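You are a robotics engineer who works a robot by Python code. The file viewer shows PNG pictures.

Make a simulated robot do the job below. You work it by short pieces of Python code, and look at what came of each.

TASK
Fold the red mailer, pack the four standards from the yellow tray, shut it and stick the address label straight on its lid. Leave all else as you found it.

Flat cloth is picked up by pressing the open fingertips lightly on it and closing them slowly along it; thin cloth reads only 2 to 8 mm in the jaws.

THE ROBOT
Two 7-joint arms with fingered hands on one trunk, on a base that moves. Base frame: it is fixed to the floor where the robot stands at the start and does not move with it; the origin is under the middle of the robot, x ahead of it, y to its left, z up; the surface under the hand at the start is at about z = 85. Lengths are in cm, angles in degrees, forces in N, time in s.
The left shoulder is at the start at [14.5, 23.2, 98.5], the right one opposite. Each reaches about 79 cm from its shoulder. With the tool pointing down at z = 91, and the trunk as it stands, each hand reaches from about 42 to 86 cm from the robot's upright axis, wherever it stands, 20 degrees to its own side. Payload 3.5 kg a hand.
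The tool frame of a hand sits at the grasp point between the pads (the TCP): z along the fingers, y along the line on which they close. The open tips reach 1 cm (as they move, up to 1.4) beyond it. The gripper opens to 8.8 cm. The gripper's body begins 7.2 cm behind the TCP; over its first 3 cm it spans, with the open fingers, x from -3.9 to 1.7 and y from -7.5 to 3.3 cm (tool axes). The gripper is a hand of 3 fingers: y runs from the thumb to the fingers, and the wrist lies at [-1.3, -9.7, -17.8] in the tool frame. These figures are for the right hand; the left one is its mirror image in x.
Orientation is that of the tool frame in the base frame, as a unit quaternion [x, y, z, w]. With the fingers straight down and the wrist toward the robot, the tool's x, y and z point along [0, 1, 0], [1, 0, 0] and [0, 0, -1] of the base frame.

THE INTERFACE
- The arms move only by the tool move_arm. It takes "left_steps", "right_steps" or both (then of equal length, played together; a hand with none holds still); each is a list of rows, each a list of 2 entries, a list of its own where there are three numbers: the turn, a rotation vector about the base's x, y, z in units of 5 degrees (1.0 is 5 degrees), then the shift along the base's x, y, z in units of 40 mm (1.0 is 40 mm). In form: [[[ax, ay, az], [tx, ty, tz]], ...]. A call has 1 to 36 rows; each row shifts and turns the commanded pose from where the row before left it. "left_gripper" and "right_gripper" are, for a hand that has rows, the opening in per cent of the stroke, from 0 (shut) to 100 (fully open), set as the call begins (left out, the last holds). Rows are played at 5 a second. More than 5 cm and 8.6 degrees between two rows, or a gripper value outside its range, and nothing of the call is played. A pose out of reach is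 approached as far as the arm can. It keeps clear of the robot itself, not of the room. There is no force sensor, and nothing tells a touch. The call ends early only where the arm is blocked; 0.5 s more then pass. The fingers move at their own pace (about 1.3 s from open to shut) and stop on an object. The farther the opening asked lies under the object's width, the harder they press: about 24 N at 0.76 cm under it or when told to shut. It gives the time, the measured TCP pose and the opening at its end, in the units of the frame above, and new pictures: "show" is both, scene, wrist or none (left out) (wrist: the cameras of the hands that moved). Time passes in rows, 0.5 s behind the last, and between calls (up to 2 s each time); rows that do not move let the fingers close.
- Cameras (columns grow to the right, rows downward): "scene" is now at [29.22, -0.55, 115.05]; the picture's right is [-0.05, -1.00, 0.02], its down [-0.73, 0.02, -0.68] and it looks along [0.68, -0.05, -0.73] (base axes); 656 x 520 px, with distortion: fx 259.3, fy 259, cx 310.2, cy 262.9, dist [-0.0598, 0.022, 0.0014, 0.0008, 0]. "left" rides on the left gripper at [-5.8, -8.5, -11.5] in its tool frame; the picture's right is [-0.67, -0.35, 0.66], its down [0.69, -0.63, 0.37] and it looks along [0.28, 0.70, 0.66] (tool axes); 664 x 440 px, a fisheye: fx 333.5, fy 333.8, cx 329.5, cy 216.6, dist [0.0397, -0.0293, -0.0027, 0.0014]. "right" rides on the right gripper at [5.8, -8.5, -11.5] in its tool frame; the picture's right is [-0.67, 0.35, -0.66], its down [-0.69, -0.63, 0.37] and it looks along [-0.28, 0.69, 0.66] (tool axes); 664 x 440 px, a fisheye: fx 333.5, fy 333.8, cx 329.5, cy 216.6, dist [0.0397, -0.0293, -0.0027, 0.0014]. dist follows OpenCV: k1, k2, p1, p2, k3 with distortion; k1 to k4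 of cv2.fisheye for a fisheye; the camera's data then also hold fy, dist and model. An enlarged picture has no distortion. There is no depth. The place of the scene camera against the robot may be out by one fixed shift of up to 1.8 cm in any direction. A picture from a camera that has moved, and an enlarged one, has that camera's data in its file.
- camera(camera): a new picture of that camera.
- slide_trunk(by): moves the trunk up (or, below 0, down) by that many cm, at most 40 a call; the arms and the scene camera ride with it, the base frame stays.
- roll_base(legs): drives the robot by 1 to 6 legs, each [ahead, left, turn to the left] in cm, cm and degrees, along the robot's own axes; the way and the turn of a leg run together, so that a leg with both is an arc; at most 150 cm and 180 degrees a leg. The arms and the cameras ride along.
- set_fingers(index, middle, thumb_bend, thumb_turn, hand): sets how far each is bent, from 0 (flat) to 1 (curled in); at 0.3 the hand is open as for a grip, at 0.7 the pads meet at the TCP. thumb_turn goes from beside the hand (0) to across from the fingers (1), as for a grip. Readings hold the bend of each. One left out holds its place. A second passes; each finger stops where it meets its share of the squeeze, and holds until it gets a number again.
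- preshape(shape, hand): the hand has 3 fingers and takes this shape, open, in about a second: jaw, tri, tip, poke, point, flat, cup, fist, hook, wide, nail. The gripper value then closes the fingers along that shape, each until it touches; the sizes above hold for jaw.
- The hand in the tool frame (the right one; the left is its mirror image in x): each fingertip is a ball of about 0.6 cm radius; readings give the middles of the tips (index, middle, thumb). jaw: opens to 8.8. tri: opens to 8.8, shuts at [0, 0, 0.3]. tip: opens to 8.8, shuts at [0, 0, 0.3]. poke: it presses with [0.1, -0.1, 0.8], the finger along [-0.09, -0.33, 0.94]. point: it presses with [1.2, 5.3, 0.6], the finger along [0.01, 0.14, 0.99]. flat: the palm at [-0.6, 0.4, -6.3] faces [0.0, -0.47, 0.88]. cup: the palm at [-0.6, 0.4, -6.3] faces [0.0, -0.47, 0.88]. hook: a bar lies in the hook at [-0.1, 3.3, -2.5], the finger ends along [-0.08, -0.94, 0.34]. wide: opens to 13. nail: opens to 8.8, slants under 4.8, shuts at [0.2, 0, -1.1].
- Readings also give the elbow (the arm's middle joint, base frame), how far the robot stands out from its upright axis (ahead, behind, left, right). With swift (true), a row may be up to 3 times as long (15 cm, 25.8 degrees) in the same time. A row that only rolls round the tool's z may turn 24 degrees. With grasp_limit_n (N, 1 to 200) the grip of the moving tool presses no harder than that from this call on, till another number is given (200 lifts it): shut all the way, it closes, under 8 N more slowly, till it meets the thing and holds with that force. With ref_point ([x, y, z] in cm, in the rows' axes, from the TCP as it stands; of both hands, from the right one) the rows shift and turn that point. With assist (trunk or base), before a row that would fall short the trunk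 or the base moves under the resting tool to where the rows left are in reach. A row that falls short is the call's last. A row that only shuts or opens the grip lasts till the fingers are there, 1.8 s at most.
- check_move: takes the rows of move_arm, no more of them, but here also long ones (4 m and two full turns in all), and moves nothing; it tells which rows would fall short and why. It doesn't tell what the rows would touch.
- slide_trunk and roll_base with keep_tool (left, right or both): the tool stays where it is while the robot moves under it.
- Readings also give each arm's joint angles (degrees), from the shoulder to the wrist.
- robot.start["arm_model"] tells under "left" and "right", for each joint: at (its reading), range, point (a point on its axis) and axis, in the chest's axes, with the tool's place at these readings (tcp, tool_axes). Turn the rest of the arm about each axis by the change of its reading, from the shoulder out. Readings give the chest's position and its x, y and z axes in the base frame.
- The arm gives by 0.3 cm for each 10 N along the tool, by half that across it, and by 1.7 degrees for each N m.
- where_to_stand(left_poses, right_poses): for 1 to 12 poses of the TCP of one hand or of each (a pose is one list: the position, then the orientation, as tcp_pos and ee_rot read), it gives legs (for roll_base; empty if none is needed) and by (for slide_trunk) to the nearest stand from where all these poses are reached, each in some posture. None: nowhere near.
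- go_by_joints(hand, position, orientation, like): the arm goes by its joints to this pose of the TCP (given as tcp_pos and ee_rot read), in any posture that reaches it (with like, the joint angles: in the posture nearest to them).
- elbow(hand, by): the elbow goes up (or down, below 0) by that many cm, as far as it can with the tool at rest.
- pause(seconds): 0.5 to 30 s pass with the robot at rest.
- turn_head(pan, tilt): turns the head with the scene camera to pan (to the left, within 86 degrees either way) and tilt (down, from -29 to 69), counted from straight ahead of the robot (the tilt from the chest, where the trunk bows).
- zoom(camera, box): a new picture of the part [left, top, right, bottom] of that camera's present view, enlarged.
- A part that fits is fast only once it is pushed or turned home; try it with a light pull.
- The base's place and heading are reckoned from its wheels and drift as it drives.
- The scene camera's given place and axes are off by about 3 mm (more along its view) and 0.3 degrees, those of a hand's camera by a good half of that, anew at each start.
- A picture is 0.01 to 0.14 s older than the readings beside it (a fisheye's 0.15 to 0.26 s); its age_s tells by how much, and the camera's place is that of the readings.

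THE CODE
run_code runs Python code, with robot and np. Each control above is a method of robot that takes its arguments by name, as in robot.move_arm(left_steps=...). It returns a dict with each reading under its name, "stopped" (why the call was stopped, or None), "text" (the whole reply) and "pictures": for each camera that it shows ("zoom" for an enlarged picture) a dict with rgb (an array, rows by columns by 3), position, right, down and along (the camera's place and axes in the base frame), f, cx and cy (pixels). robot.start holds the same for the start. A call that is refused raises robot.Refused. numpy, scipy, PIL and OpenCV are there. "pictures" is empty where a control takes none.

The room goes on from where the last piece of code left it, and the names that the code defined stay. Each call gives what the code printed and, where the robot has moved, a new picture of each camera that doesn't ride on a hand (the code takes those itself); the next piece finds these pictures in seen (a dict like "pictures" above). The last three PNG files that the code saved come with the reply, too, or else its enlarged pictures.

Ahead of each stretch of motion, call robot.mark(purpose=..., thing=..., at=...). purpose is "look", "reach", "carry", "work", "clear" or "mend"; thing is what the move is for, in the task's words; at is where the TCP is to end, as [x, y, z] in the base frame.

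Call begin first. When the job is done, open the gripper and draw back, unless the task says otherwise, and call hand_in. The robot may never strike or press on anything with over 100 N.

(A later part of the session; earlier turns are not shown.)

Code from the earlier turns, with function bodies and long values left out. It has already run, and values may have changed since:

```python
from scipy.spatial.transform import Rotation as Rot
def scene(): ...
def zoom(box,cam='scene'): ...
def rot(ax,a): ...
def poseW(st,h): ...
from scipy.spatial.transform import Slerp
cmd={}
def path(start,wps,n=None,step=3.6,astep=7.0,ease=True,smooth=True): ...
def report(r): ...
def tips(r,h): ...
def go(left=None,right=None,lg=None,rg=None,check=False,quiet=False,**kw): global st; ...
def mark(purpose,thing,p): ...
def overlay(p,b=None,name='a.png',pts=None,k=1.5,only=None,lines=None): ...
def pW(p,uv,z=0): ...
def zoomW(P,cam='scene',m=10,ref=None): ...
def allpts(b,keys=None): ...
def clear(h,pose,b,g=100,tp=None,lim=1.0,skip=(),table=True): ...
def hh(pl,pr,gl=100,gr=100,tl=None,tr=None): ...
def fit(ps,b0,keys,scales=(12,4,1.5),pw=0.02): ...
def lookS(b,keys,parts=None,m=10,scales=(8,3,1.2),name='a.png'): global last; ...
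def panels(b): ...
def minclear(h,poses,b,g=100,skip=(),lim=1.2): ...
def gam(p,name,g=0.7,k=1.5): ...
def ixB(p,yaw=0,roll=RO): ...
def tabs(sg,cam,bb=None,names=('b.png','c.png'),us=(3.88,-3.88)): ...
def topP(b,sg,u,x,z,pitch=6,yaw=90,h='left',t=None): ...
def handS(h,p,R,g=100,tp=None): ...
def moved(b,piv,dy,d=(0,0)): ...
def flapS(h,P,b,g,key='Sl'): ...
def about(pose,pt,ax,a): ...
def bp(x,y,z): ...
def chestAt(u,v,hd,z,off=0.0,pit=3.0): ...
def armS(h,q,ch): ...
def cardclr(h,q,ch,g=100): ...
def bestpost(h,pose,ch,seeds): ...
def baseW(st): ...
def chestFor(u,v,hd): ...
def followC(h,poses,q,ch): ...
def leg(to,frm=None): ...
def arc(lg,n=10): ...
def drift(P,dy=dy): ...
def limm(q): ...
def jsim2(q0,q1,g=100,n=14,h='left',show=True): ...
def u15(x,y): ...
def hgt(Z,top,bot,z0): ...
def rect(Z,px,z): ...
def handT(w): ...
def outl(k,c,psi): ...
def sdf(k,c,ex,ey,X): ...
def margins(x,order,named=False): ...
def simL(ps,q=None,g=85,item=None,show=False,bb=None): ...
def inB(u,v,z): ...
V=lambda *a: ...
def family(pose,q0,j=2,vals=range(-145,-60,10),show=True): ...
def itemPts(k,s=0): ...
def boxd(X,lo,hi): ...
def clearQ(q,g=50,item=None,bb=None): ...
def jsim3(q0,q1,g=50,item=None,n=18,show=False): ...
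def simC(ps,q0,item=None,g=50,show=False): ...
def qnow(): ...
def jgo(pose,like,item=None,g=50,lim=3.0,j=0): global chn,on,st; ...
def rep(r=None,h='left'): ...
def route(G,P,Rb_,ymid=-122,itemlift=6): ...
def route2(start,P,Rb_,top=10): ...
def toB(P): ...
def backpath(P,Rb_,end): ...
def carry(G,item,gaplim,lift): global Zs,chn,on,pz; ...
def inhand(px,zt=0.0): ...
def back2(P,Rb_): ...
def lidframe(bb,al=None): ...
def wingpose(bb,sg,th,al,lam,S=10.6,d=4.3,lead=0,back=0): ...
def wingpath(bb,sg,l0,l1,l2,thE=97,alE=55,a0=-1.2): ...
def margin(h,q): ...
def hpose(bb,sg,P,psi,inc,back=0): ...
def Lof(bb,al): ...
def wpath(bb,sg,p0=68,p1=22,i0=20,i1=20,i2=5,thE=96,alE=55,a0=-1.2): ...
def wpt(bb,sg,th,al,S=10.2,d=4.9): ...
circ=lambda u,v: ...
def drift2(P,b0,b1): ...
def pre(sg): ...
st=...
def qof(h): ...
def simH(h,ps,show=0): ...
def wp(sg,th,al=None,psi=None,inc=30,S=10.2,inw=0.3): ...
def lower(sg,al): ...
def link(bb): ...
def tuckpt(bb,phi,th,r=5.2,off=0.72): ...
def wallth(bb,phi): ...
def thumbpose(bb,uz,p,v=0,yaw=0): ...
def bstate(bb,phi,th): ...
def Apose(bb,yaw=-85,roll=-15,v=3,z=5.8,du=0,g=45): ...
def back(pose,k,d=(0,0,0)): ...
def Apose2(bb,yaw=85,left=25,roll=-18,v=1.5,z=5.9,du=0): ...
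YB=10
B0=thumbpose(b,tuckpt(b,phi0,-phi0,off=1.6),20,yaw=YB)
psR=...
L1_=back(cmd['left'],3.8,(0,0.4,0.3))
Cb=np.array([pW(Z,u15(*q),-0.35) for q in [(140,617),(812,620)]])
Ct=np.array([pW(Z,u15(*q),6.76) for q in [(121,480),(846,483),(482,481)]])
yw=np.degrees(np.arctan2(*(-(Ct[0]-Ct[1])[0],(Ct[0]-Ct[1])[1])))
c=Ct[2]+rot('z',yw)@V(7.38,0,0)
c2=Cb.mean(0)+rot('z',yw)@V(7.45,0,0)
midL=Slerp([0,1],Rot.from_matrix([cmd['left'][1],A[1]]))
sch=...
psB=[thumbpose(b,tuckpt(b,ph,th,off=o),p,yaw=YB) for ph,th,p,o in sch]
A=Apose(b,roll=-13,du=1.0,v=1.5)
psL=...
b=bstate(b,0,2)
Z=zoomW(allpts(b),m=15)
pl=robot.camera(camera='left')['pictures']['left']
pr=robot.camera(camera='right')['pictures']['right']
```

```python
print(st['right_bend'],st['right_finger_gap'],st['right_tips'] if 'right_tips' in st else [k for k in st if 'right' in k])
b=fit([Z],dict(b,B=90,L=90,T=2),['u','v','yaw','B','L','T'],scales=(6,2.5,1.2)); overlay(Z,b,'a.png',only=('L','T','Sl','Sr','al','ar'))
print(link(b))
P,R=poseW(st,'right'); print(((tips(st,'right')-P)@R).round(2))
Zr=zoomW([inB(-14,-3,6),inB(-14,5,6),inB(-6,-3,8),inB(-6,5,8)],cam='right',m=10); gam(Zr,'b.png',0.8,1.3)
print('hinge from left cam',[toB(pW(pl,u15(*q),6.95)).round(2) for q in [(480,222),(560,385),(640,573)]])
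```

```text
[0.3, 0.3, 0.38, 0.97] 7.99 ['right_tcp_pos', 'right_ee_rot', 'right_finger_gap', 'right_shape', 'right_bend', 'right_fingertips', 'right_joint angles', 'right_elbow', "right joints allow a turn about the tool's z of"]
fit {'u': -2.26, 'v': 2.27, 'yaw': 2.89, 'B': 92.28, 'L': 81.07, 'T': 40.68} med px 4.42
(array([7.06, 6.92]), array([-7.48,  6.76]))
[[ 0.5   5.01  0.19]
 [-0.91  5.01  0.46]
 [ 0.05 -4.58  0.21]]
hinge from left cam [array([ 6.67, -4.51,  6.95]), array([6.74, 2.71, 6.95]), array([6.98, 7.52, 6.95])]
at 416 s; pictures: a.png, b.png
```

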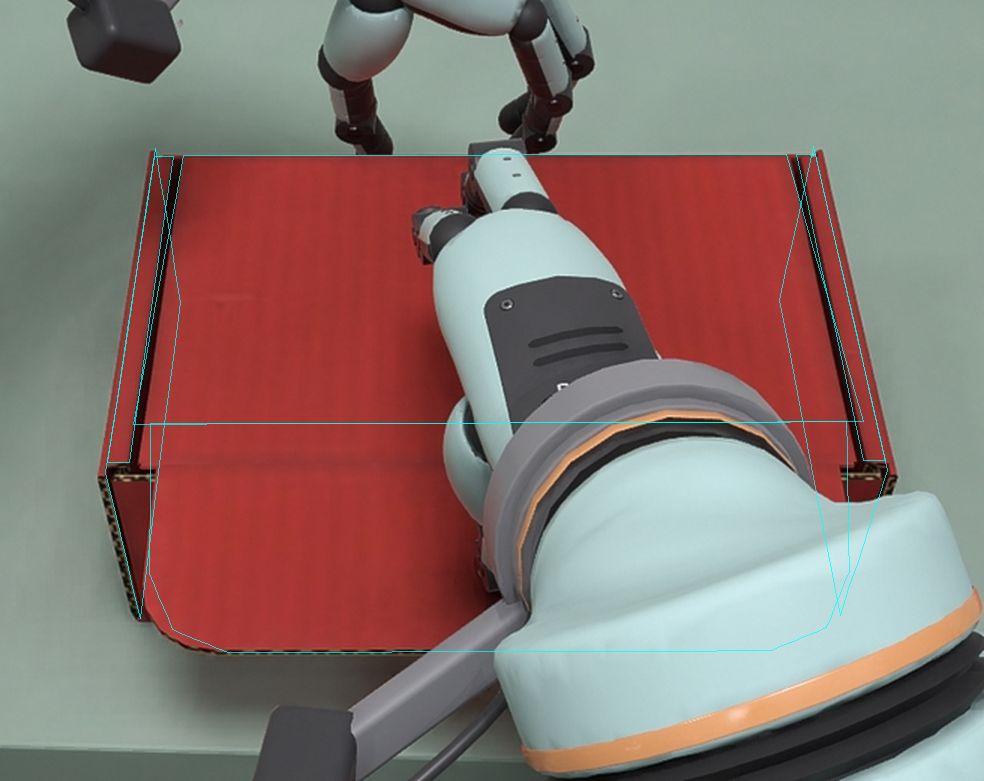

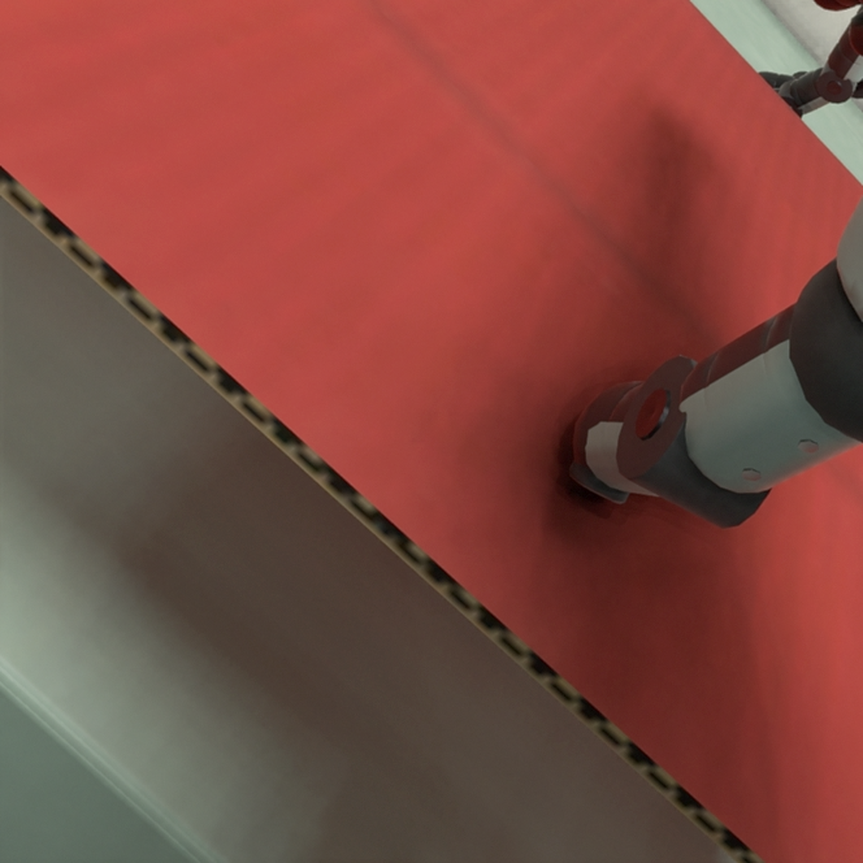

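```python
b.update(u=-2.51,v=2.22,yaw=2.5,B=90,L=90,T=2)
for nm,q,z in (('hingeL',(200,155),7.0),('hingeR',(780,154),7.0),('creaseL',(145,467),7.0),('creaseR',(850,467),7.0),('edge',(300,650),6.9),('wallL',(125,476),6.76),('wallR',(868,477),6.76),('side back L',(153,152),7.0),('side back R',(821,151),7.0)):
    print(nm,toB(pW(Z,u15(*q),z)).round(2))
u13=lambda x,y: ((x+.5)/1.3-.5,(y+.5)/1.3-.5)
print('right cam: edge',[toB(pW(Zr,u13(*q),6.9)).round(2) for q in [(0,165),(400,530),(760,860)]],'crease',[toB(pW(Zr,u13(*q),7.0)).round(2) for q in [(370,10),(540,178),(700,320)]])
print('left cam hinge',[toB(pW(pl,u15(*q),7.0)).round(2) for q in [(480,222),(560,385),(640,573)]])
print(toB(tips(st,'right'))[2],toB(tips(st,'left')))
```

```text
hingeL [7.2  9.96 7.  ]
hingeR [  7.29 -10.11   7.  ]
creaseL [-7.27 10.31  7.  ]
creaseR [ -7.23 -10.34   7.  ]
edge [-13.78   5.44   6.9 ]
wallL [-7.41 10.91  6.76]
wallR [ -7.4  -10.89   6.76]
side back L [ 7.36 11.6   7.  ]
side back R [  7.46 -11.56   7.  ]
right cam: edge [array([-14.11,   7.37,   6.9 ]), array([-14.11,   2.02,   6.9 ]), array([-14.13,  -3.54,   6.9 ])] crease [array([-7.61,  7.36,  7.  ]), array([-7.56,  3.35,  7.  ]), array([-7.11, -0.6 ,  7.  ])]
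left cam hinge [array([ 6.92, -4.34,  7.  ]), array([6.94, 2.83, 7.  ]), array([7.14, 7.62, 7.  ])]
[-11.16   0.05   7.43] [[ 9.79 -1.13  5.13]
 [11.29 -0.91  5.51]
 [ 9.81  4.16  5.3 ]]
at 416 s; pictures: none, as the robot has not moved
```

```python
b.update(B=91.5,L=88.5,T=2); print(link(b)); BT=dict(b)
A=Apose(b,roll=-13,du=-0.15,v=1.5); print(toB(A[0]),clear('left',A,b,45,lim=0.8))
def Bp(phi,p,over=(0,0),th=None,r=4.3):
    th=wallth(BT,phi) if th is None else th
    return thumbpose(BT,tuckpt(BT,phi,th,r=r)+V(*over),p,yaw=YB)
for ph in (0,.4,1,1.7,2.8,5,10,16,22,26): print(ph,round(wallth(BT,ph),1),tuckpt(BT,ph,wallth(BT,ph),r=4.3).round(2))
go(left=[(A[0]+rot('z',b['yaw'])@V(.6,0,0),A[1]),A],right=[cmd['right']]*2,quiet=True); rep()
mark('work','mailer tuck flap',Bp(2.8,47)[0])
rowsB=[Bp(0.1,35,(0.1,-0.2),th=14),Bp(0.4,39,(0.25,-0.3),th=28),Bp(0.9,42,(0.4,-0.25),th=42),Bp(1.7,45,(0.55,-0.15),th=55),Bp(2.8,47,(0.65,0.0),th=66)]
go(right=rowsB,quiet=True); rep(); rep(h='right'); print(toB(tips(st,'right'))[2],toB(tips(st,'left')))
b=bstate(BT,2.8,66)
Z=zoomW(allpts(b),m=15); pl=robot.camera(camera='left')['pictures']['left']; pr=robot.camera(camera='right')['pictures']['right']
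overlay(Z,b,'a.png',only=('L','T','Sl','Sr','F')); overlay(pl,b,'b.png',tips(st,'left'),only=('L','T')); overlay(pr,b,'c.png',tips(st,'right'),only=('L','T','F'))
```

```text
(array([7.16, 6.93]), array([-7.48,  6.76]))
[8.26 1.5  5.8 ] {'idx/B': -0.16, 'idxtip/B': 0.2, 'th/B': -0.18, 'thtip/B': 0.2, 'idx/L': -0.16, 'th/L': -0.18}
0 15.1 [-11.58   6.5 ]
0.4 32.2 [-11.26   5.35]
1 48.3 [-10.64   4.45]
1.7 58.7 [-10.08   4.05]
2.8 67.4 [-9.54  3.94]
5 74.4 [-9.03  4.23]
10 78.2 [-8.61  5.37]
16 77.8 [-8.3   6.85]
22 76.0 [-7.93  8.32]
26 74.5 [-7.62  9.29]
   left [5.79 4.03 5.68] err [ 0.11 -0.05 -0.12] gap 3.89 q [ 114.   26. -124.   48.  -17.   48.   85.] elb [-24.  25.  32.] t 419.0 None
   left [5.62 4.21 5.72] err [-0.05  0.13 -0.08] gap 3.93 q [ 113.   25. -124.   46.  -17.   49.   84.] elb [-23.  24.  32.] t 420.8 None
   right [-8.84  2.67  8.32] err [-0.61  0.12  0.58] gap 7.96 q [  60.   34.  -64.  123.   12. -102.  109.] elb [-27. -32.  10.] t 420.8 None
[-9.75  0.19  4.77] [[ 8.1  -0.88  5.4 ]
 [ 9.48 -0.79  5.73]
 [ 8.21  4.28  5.37]]
at 422 s; pictures: scene, a.png, b.png, c.png
```

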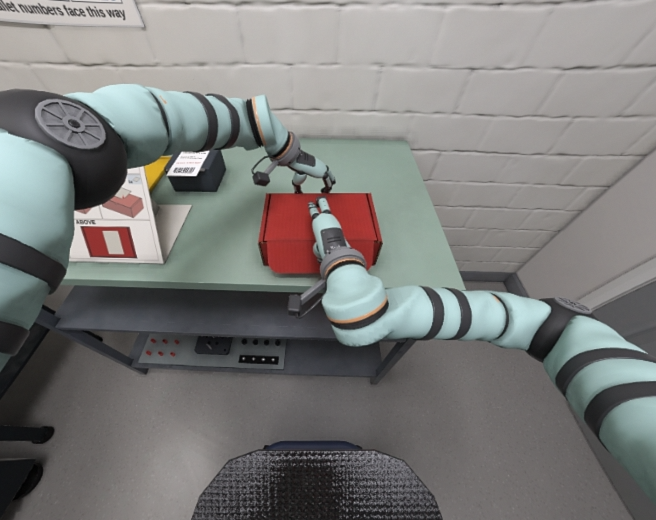

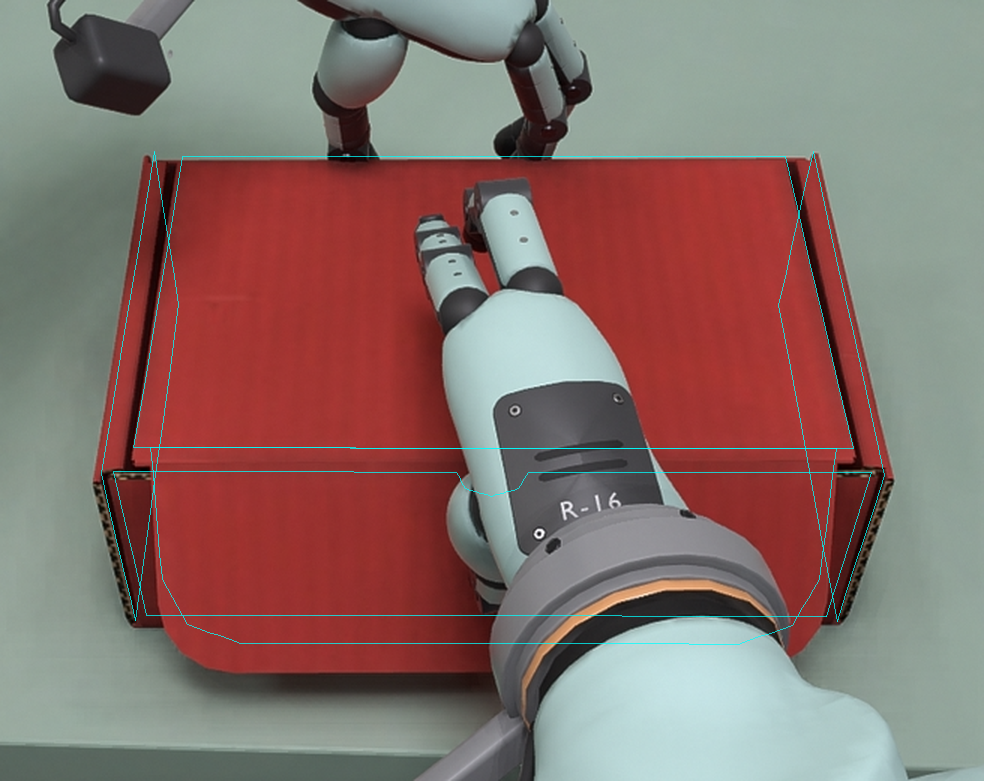

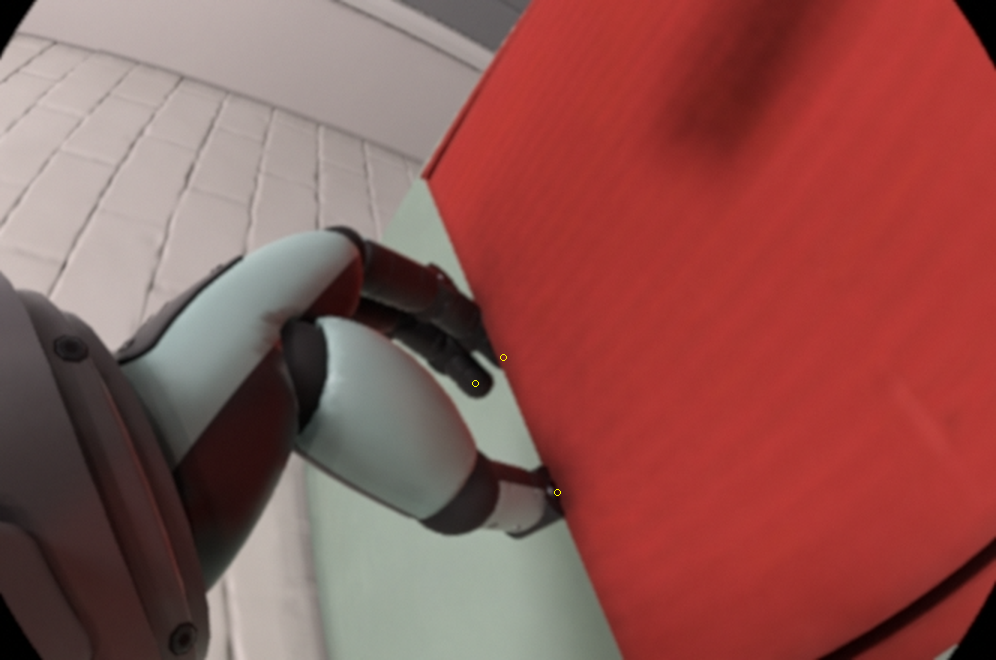

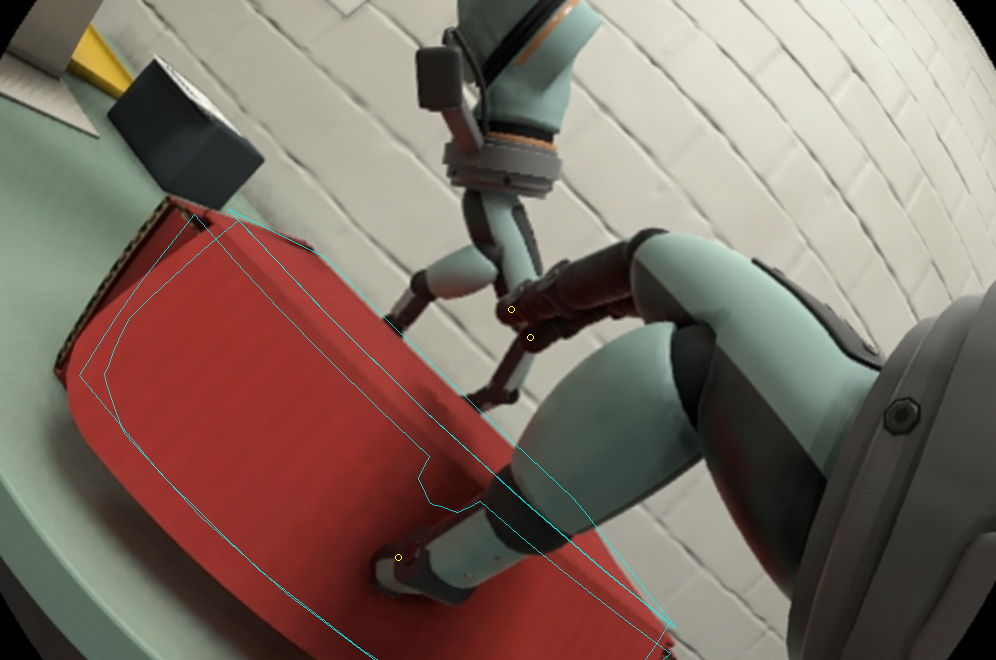

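```python
r=robot.camera(camera='right'); print([k for k in r.keys()][:40])
if 'right_tcp_pos' in r: report(r)
else: report(st)
Z=zoomW(allpts(b),m=15); gam(Z,'a.png',0.7,1.5)
for nm,q,z in (('hingeL',(200,158),7.0),('hingeR',(780,157),7.0),('creaseL',(140,461),7.15),('creaseR',(850,461),7.15),('wallL',(120,476),6.76),('wallR',(865,477),6.76),('botL',(135,627),-0.35),('botR',(838,625),-0.35),('side back L',(148,157),7.0),('side back R',(817,155),7.0)):
    print(nm,toB(pW(Z,u15(*q),z)).round(2))
for z in (1,1.5,2,2.5): print(z,toB(pW(Z,u15(350,671),z)).round(2),toB(pW(pr,u15(200,575),z)).round(2))
```

```text
['stopped', 'text', 'taken', 'pictures']
left tcp [5.62 4.21 5.72] err [-0.05  0.13 -0.08] aerr [0.2 0.2 0. ] gap 3.93 bend [0.53, 0.53, 0.53, 1.0] elbow [-23.  24.  32.] q [ 113.   25. -124.   46.  -17.   49.   84.]
    tips [[5.62, 1.69, 5.4], [7.0, 1.84, 5.73], [5.51, 6.85, 5.37]]
right tcp [-8.84  2.67  8.32] err [-0.61  0.12  0.58] aerr [-0.3  1.9 -0. ] gap 7.96 bend [0.3, 0.3, 0.38, 0.97] elbow [-27. -32.  10.] q [  60.   34.  -64.  123.   12. -102.  109.]
    tips [[-5.36, 3.94, 11.73], [-4.87, 2.61, 11.54], [-12.26, 1.98, 4.77]]
t 420.8 chest [-58.6    0.94  25.47]
hingeL [6.96 9.82 7.  ]
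hingeR [  7.06 -10.22   7.  ]
creaseL [-7.31 10.33  7.15]
creaseR [ -7.26 -10.44   7.15]
wallL [-7.54 10.95  6.76]
wallR [ -7.54 -10.91   6.76]
botL [-7.77 11.49 -0.35]
botR [ -7.64 -11.5   -0.35]
side back L [ 7.01 11.62  7.  ]
side back R [  7.17 -11.52   7.  ]
1 [-10.47   4.32   1.  ] [-10.97   3.63   1.  ]
1.5 [-10.82   4.29   1.5 ] [-11.52   3.65   1.5 ]
2 [-11.17   4.26   2.  ] [-12.07   3.67   2.  ]
2.5 [-11.52   4.24   2.5 ] [-12.61   3.69   2.5 ]
at 425 s; pictures: a.png
```

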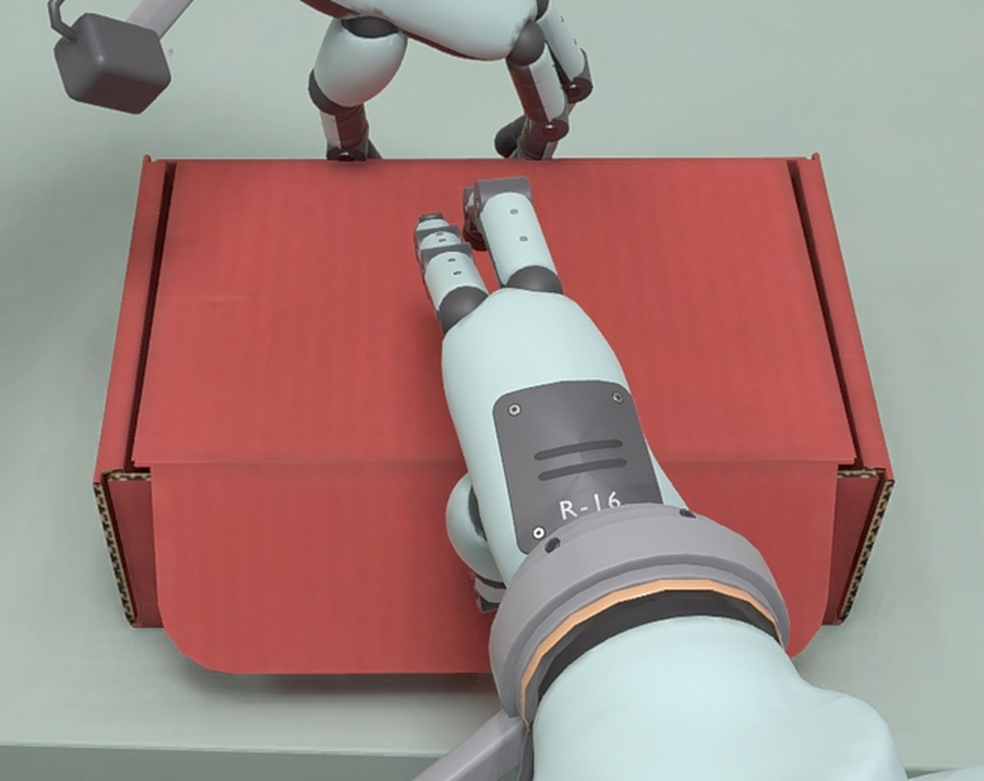

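```python
BT=dict(BT,u=BT['u']-0.12)
seq=[(3.2,48,(0.55,-0.25),70),(4.5,48,(0.55,0.0),None),(8,49,(0.55,0.15),None),(12,50,(0.55,0.25),None),(16,51,(0.5,0.3),None)]
rowsB=[Bp(ph,p,o,th=th,r=3.25) for ph,p,o,th in seq]
print([hh(Bp(ph,53,(0.5,0.3),th=th,r=3.25),cmd['left']) for ph,th in ((16,78),(26,75),(28,83))])
go(right=rowsB,quiet=True); report(st); print(toB(tips(st,'right'))[2])
b=bstate(BT,16,77.8)
Z=zoomW(allpts(b),m=15); pl=robot.camera(camera='left')['pictures']['left']; pr=robot.camera(camera='right')['pictures']['right']
overlay(Z,b,'a.png',only=('L','T','Sl','Sr','F')); overlay(pr,b,'c.png',tips(st,'right'),only=('L','T','F'))
```

```text
[(np.float64(3.1), 'midtip', 'flange'), (np.float64(2.8), 'midtip', 'flange'), (np.float64(2.3), 'midtip', 'flange')]
left tcp [5.77 4.13 5.64] err [ 0.09  0.05 -0.16] aerr [ 0.1  0.4 -0.1] gap 3.94 bend [0.52, 0.53, 0.51, 0.99] elbow [-24.  25.  32.] q [ 114.   26. -124.   48.  -17.   48.   85.]
    tips [[5.51, 1.4, 5.15], [7.14, 1.76, 5.64], [5.31, 6.76, 5.39]]
right tcp [-6.95  2.63 11.97] err [ 0.26  0.08 -0.17] aerr [-0.1  0.5 -0.2] gap 7.97 bend [0.3, 0.3, 0.38, 0.99] elbow [-26. -31.  12.] q [  64.   35.  -63.  123.   10. -101.  110.]
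    tips [[-3.8, 3.83, 15.72], [-3.3, 2.49, 15.54], [-9.56, 1.81, 8.4]]
t 428.5 chest [-58.22   0.8   25.35]
[-7.06 -0.1   8.4 ]
at 429 s; pictures: scene, a.png, c.png
```

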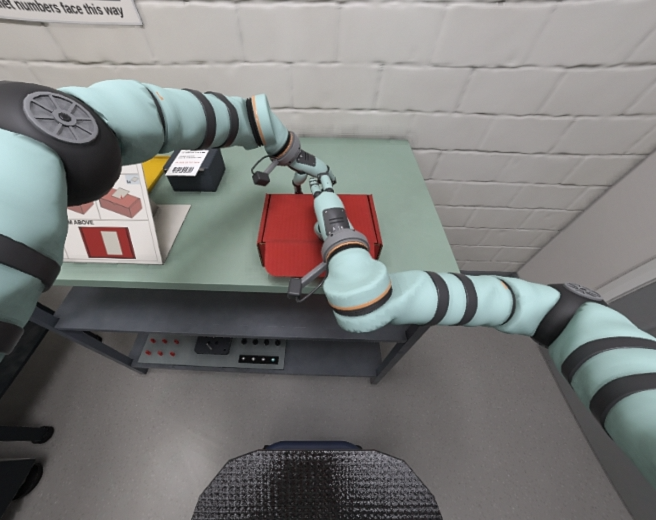

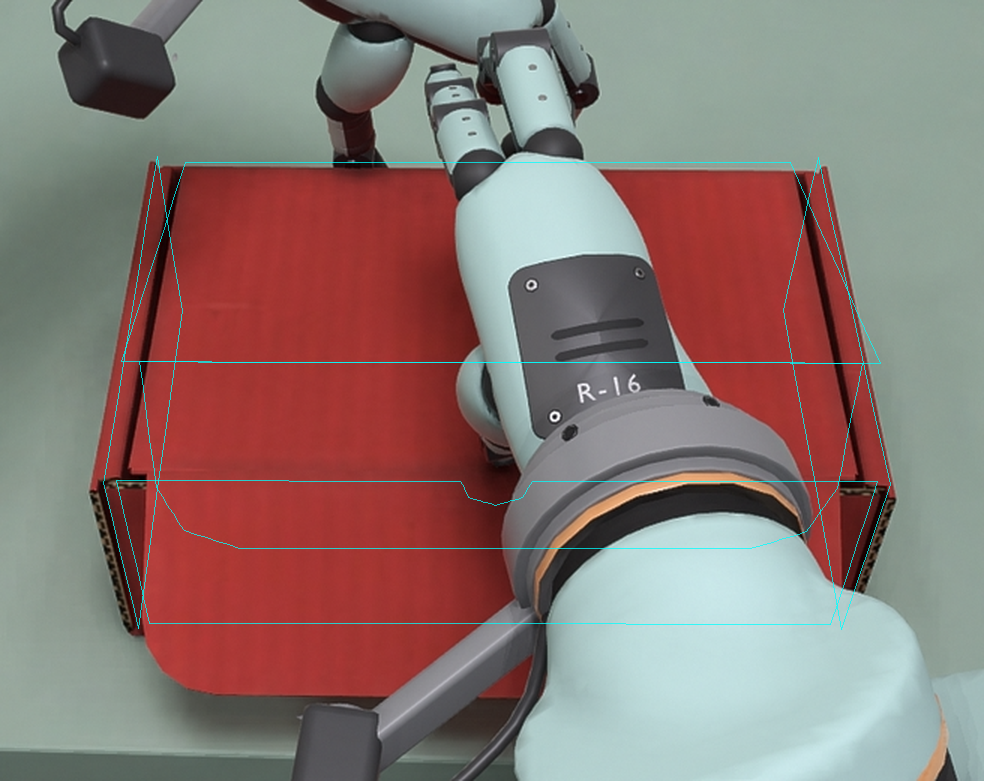

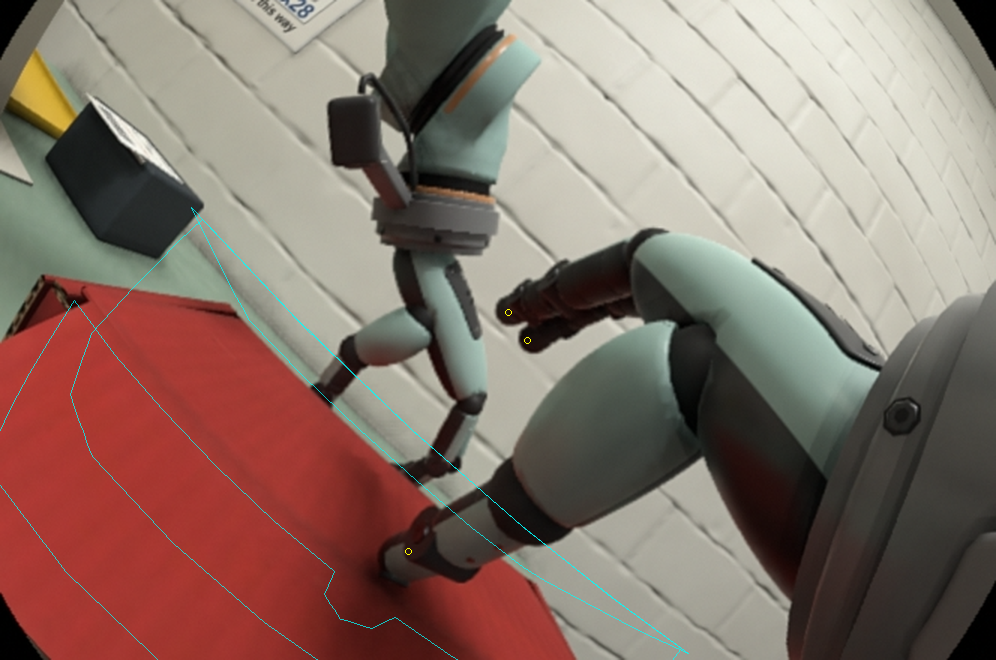

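```python
gam(Z,'a.png',0.7,1.5)
for nm,q,z in (('hingeL',(200,167),7.0),('hingeR',(780,170),7.0),('creaseL',(135,470),7.1),('creaseR',(855,477),7.1),('wallL',(118,484),6.76),('wallR',(868,491),6.76),('botL',(132,635),-0.35),('side back L',(152,163),7.0),('side back R',(824,168),7.0)):
    print(nm,toB(pW(Z,u15(*q),z)).round(2))
for z in (3,3.5,4,4.5,5): 
    e=toB(pW(Z,u15(400,695),z)); print(z,e.round(2),np.hypot(e[0]+7.3,z-7.1).round(2))
P,R=poseW(st,'right'); TT=((tips(st,'right')-P)@R)[2]; print(TT)
Zr=zoomW([inB(-14,-3,3),inB(-14,9,3),inB(-6,-3,9),inB(-6,9,9)],cam='right',m=10); gam(Zr,'b.png',0.8,1.3)
```

```text
hingeL [6.8  9.91 7.  ]
hingeR [  6.68 -10.02   7.  ]
creaseL [-7.26 10.57  7.1 ]
creaseR [ -7.49 -10.41   7.1 ]
wallL [-7.5  11.09  6.76]
wallR [ -7.73 -10.82   6.76]
botL [-7.77 11.68 -0.35]
side back L [ 7.01 11.58  7.  ]
side back R [  6.79 -11.55   7.  ]
3 [-12.39   2.82   3.  ] 6.54
3.5 [-12.73   2.81   3.5 ] 6.51
4 [-13.07   2.8    4.  ] 6.55
4.5 [-13.41   2.79   4.5 ] 6.64
5 [-13.75   2.77   5.  ] 6.78
[-0.25 -4.49  0.17]
at 429 s; pictures: a.png, b.png
```

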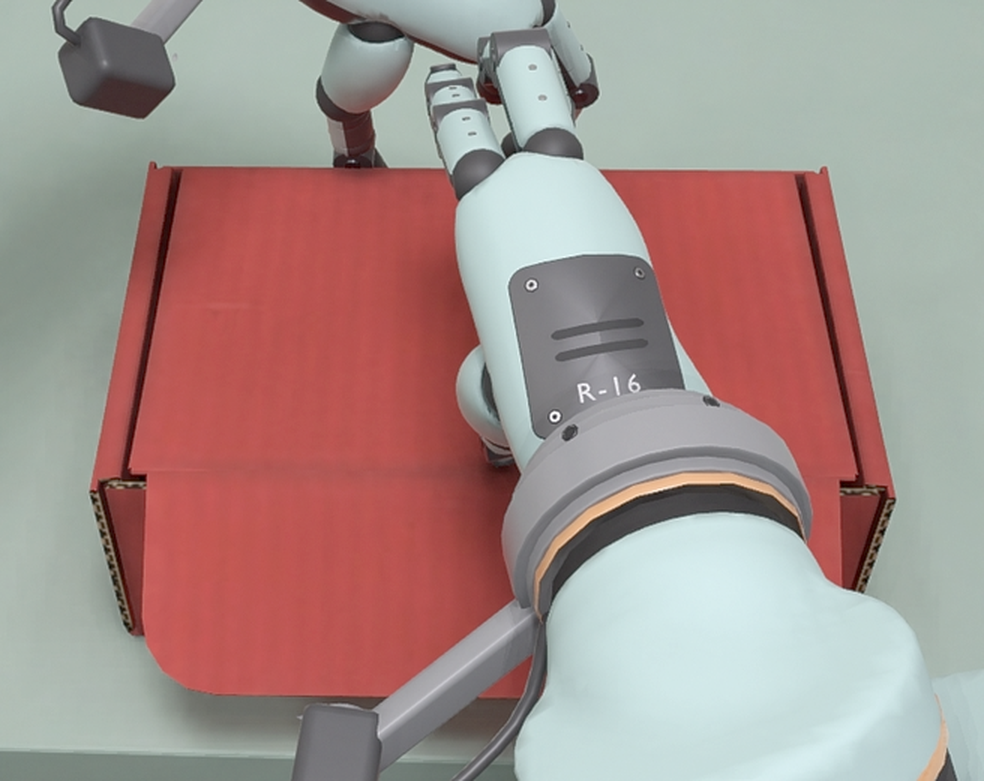

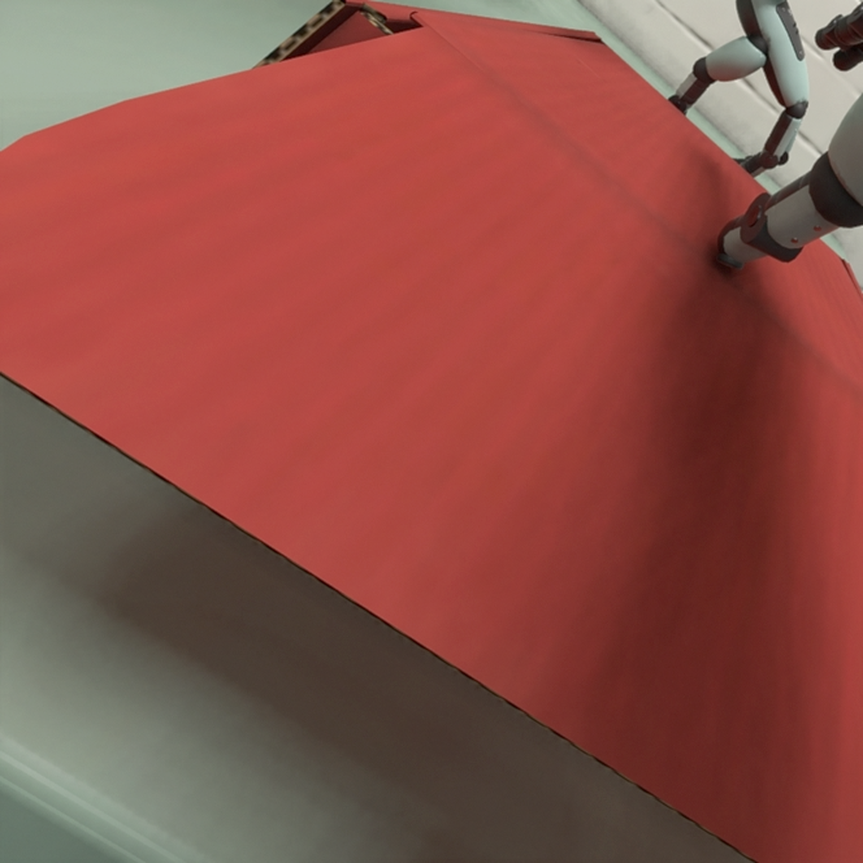

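```python
S=scene()
gam(S,'s.png',0.8,1.5)
r=robot.camera(camera='right'); PR=r['pictures']['right']; gam(PR,'r.png',0.7,1.5)
r=robot.camera(camera='left'); PL=r['pictures']['left']; gam(PL,'l.png',0.7,1.5)
print(r['text'][:1500])
```

```text
taken
at 429 s; pictures: s.png, r.png, l.png
```

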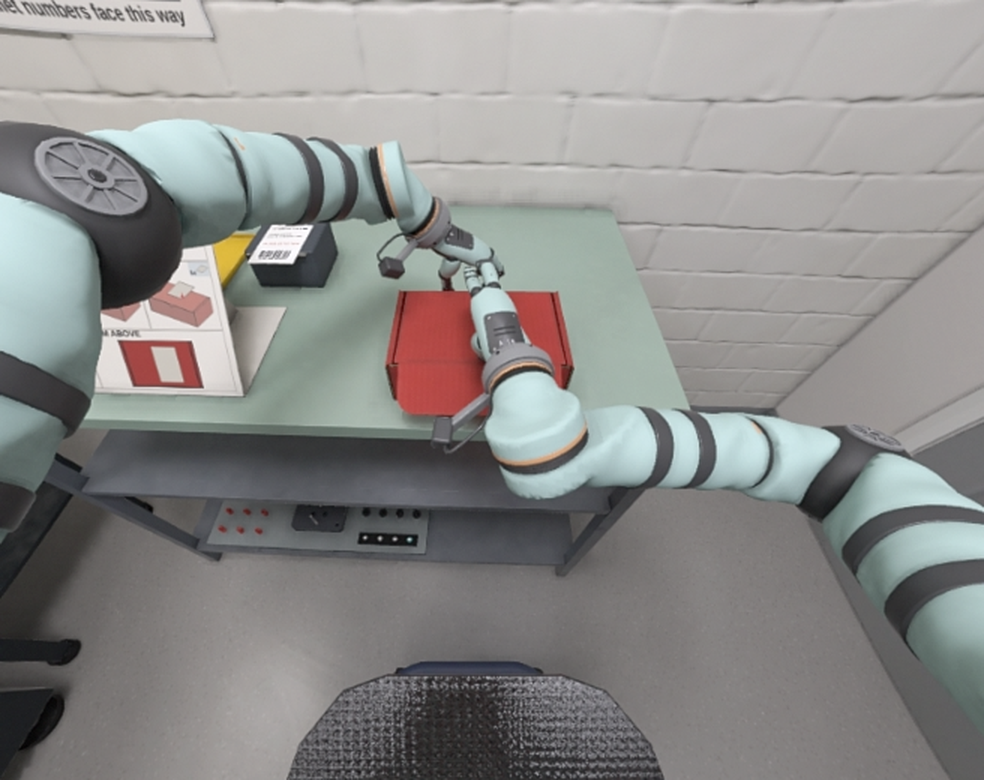

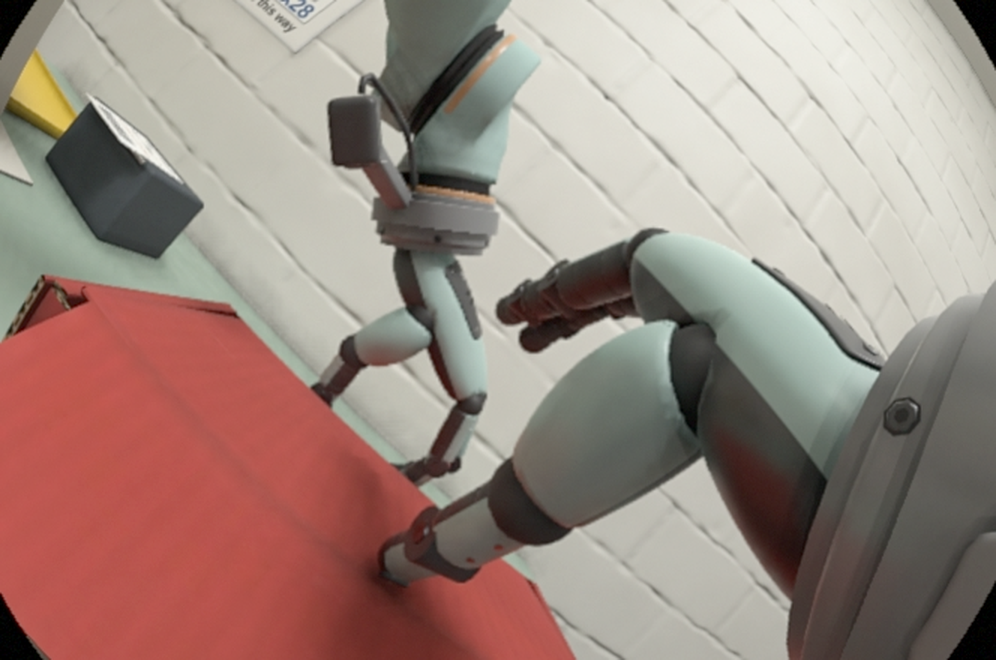

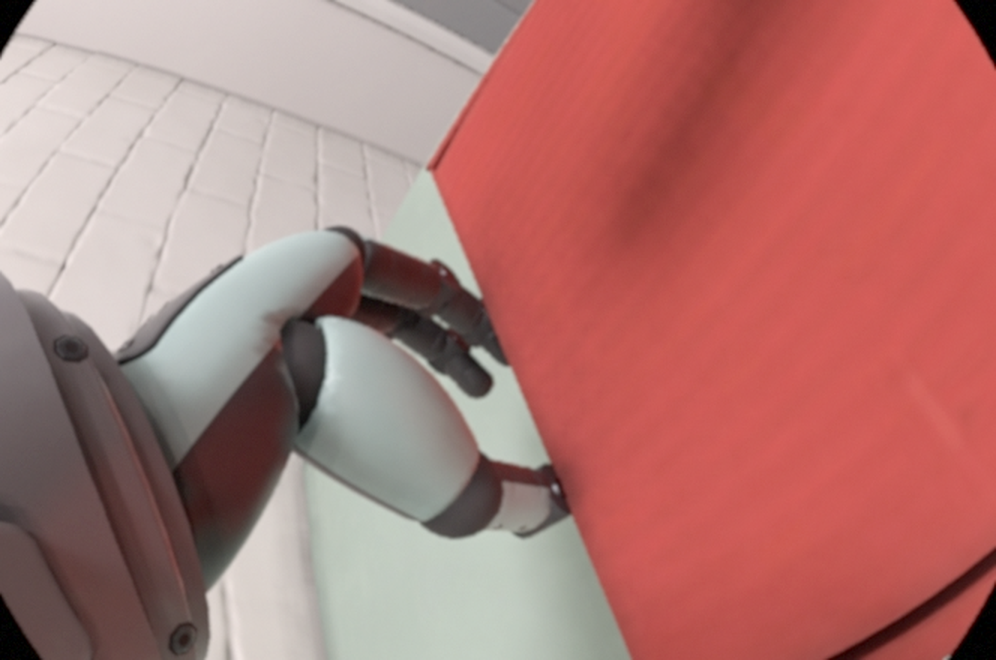

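```python
Z=zoom([245,175,400,298]); gam(Z,'z.png',0.8,1.5)
```

```text
at 429 s; pictures: z.png
```

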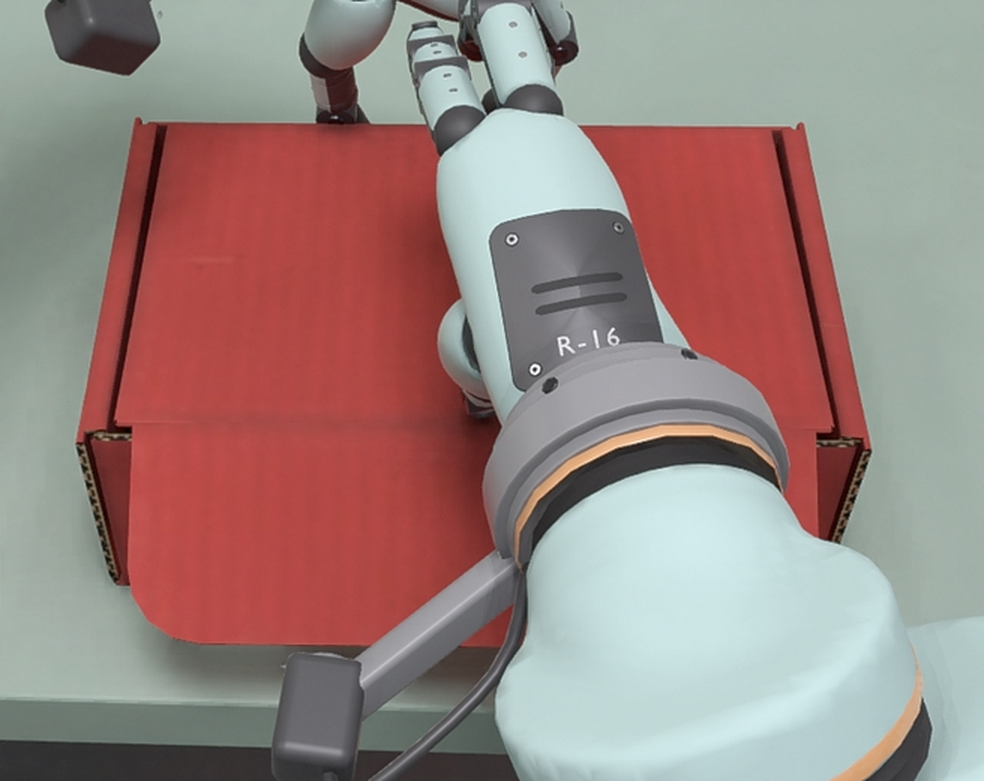

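```python
b=bstate(BT,0.5,31)
P=panels(dict(b,u=0,v=0,yaw=0))
for k,v in P.items(): print(k,np.round(v,2).tolist())
for nm,px,z in [('BLtop',(136,119),7.0),('BRtop',(803,125),7.0),('FLtop',(78,441),7.0),('FRtop',(871,449),7.0),('FLbot',(117,584),-0.35),('lidFL',(114,424),7.1),('lidFR',(833,430),7.1),('lidBL',(167,124),7.05),('lidBR',(772,128),7.05),('wallInL',(109,432),7.0),('wallInBL',(157,124),7.0),('tuck',(230,644),3.7),('tuck2',(480,646),3.7)]:
    p=pW(Z,u15(*px),z); print(nm,p.round(2),toB(p).round(2))
overlay(Z,b,'a.png'); overlay(PR,b,'r.png'); overlay(PL,b,'l.png')
```

```text
base [[-7.35, -11.48, -0.27], [7.35, -11.48, -0.27], [7.35, 11.48, -0.27], [-7.35, 11.48, -0.27]]
F [[-7.35, -11.15, -0.27], [-7.38, -11.15, 6.76], [-7.38, -1.05, 6.76], [-7.37, -0.8, 6.03], [-7.37, 0.0, 5.68], [-7.37, 0.8, 6.03], [-7.38, 1.05, 6.76], [-7.38, 11.15, 6.76], [-7.35, 11.15, -0.27]]
B [[7.35, -11.15, -0.27], [7.16, -11.15, 6.93], [7.16, 11.15, 6.93], [7.35, 11.15, -0.27]]
L [[7.16, -10.45, 6.93], [-7.24, -10.45, 7.05], [-7.24, 10.45, 7.05], [7.16, 10.45, 6.93]]
T [[-7.24, -9.96, 7.05], [-10.92, -9.96, 4.84], [-12.3, -9.3, 4.01], [-12.85, -7.7, 3.68], [-12.85, 7.7, 3.68], [-12.3, 9.3, 4.01], [-10.92, 9.96, 4.84], [-7.24, 9.96, 7.05]]
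eFl [[-7.35, 11.12, 0.03], [-0.75, 11.12, 0.05], [-0.35, 11.12, 0.41], [-0.37, 11.12, 5.11], [-2.87, 11.12, 6.35], [-7.38, 11.12, 6.63]]
eBl [[7.34, 11.12, 0.08], [0.74, 11.12, -0.09], [0.33, 11.12, 0.25], [0.21, 11.12, 4.94], [2.68, 11.12, 6.26], [7.17, 11.12, 6.68]]
Sl [[-7.55, 11.48, -0.27], [-7.55, 11.48, 6.85], [7.55, 11.48, 6.85], [7.55, 11.48, -0.27]]
al [[-7.15, 11.48, 6.85], [-7.15, 10.83, 6.85], [7.15, 10.83, 6.85], [7.15, 11.48, 6.85]]
bl [[-7.15, 10.83, 6.85], [-6.85, 10.83, -0.02], [6.85, 10.83, -0.02], [7.15, 10.83, 6.85]]
Wl [[6.96, 10.4, 6.93], [6.8, 10.4, 5.93], [6.29, 10.4, 4.94], [5.44, 10.4, 3.94], [4.13, 10.4, 2.95], [2.82, 10.4, 1.97], [0.81, 10.4, 0.83], [-4.49, 10.4, 0.88], [-6.59, 10.4, 7.05]]
slotl0 [[-5.38, 10.65, -0.27], [-2.38, 10.65, -0.27], [-2.38, 11.1, -0.27], [-5.38, 11.1, -0.27]]
slotl1 [[2.38, 10.65, -0.27], [5.38, 10.65, -0.27], [5.38, 11.1, -0.27], [2.38, 11.1, -0.27]]
eFr [[-7.35, -11.12, 0.03], [-0.75, -11.12, 0.05], [-0.35, -11.12, 0.41], [-0.37, -11.12, 5.11], [-2.87, -11.12, 6.35], [-7.38, -11.12, 6.63]]
eBr [[7.34, -11.12, 0.08], [0.74, -11.12, -0.09], [0.33, -11.12, 0.25], [0.21, -11.12, 4.94], [2.68, -11.12, 6.26], [7.17, -11.12, 6.68]]
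Sr [[-7.55, -11.48, -0.27], [-7.55, -11.48, 6.85], [7.55, -11.48, 6.85], [7.55, -11.48, -0.27]]
ar [[-7.15, -11.48, 6.85], [-7.15, -10.83, 6.85], [7.15, -10.83, 6.85], [7.15, -11.48, 6.85]]
br [[-7.15, -10.83, 6.85], [-6.85, -10.83, -0.02], [6.85, -10.83, -0.02], [7.15, -10.83, 6.85]]
Wr [[6.96, -10.4, 6.93], [6.8, -10.4, 5.93], [6.29, -10.4, 4.94], [5.44, -10.4, 3.94], [4.13, -10.4, 2.95], [2.82, -10.4, 1.97], [0.81, -10.4, 0.83], [-4.49, -10.4, 0.88], [-6.59, -10.4, 7.05]]
slotr0 [[-5.38, -10.65, -0.27], [-2.38, -10.65, -0.27], [-2.38, -11.1, -0.27], [-5.38, -11.1, -0.27]]
slotr1 [[2.38, -10.65, -0.27], [5.38, -10.65, -0.27], [5.38, -11.1, -0.27], [2.38, -11.1, -0.27]]
BLtop [ 3.88 14.14  7.  ] [ 7.02 11.63  7.  ]
BRtop [ 4.61 -9.1   7.  ] [  6.74 -11.62   7.  ]
FLtop [-11.05  13.62   7.  ] [-7.91 11.76  7.  ]
FRtop [-10.3   -9.62   7.  ] [ -8.18 -11.49   7.  ]
FLbot [-10.87  13.58  -0.35] [-7.73 11.71 -0.35]
lidFL [-10.42  12.64   7.1 ] [-7.33 10.75  7.1 ]
lidFR [-9.69 -8.56  7.1 ] [ -7.52 -10.46   7.1 ]
lidBL [ 3.59 13.01  7.05] [ 6.68 10.51  7.05]
lidBR [ 4.33 -7.99  7.05] [  6.51 -10.5    7.05]
wallInL [-10.66  12.77   7.  ] [-7.56 10.89  7.  ]
wallInBL [ 3.64 13.37  7.  ] [ 6.75 10.87  7.  ]
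tuck [-15.8    8.89   3.7 ] [-12.86   7.24   3.7 ]
tuck2 [-15.54   1.61   3.7 ] [-12.92  -0.05   3.7 ]
at 429 s; pictures: a.png, r.png, l.png
```

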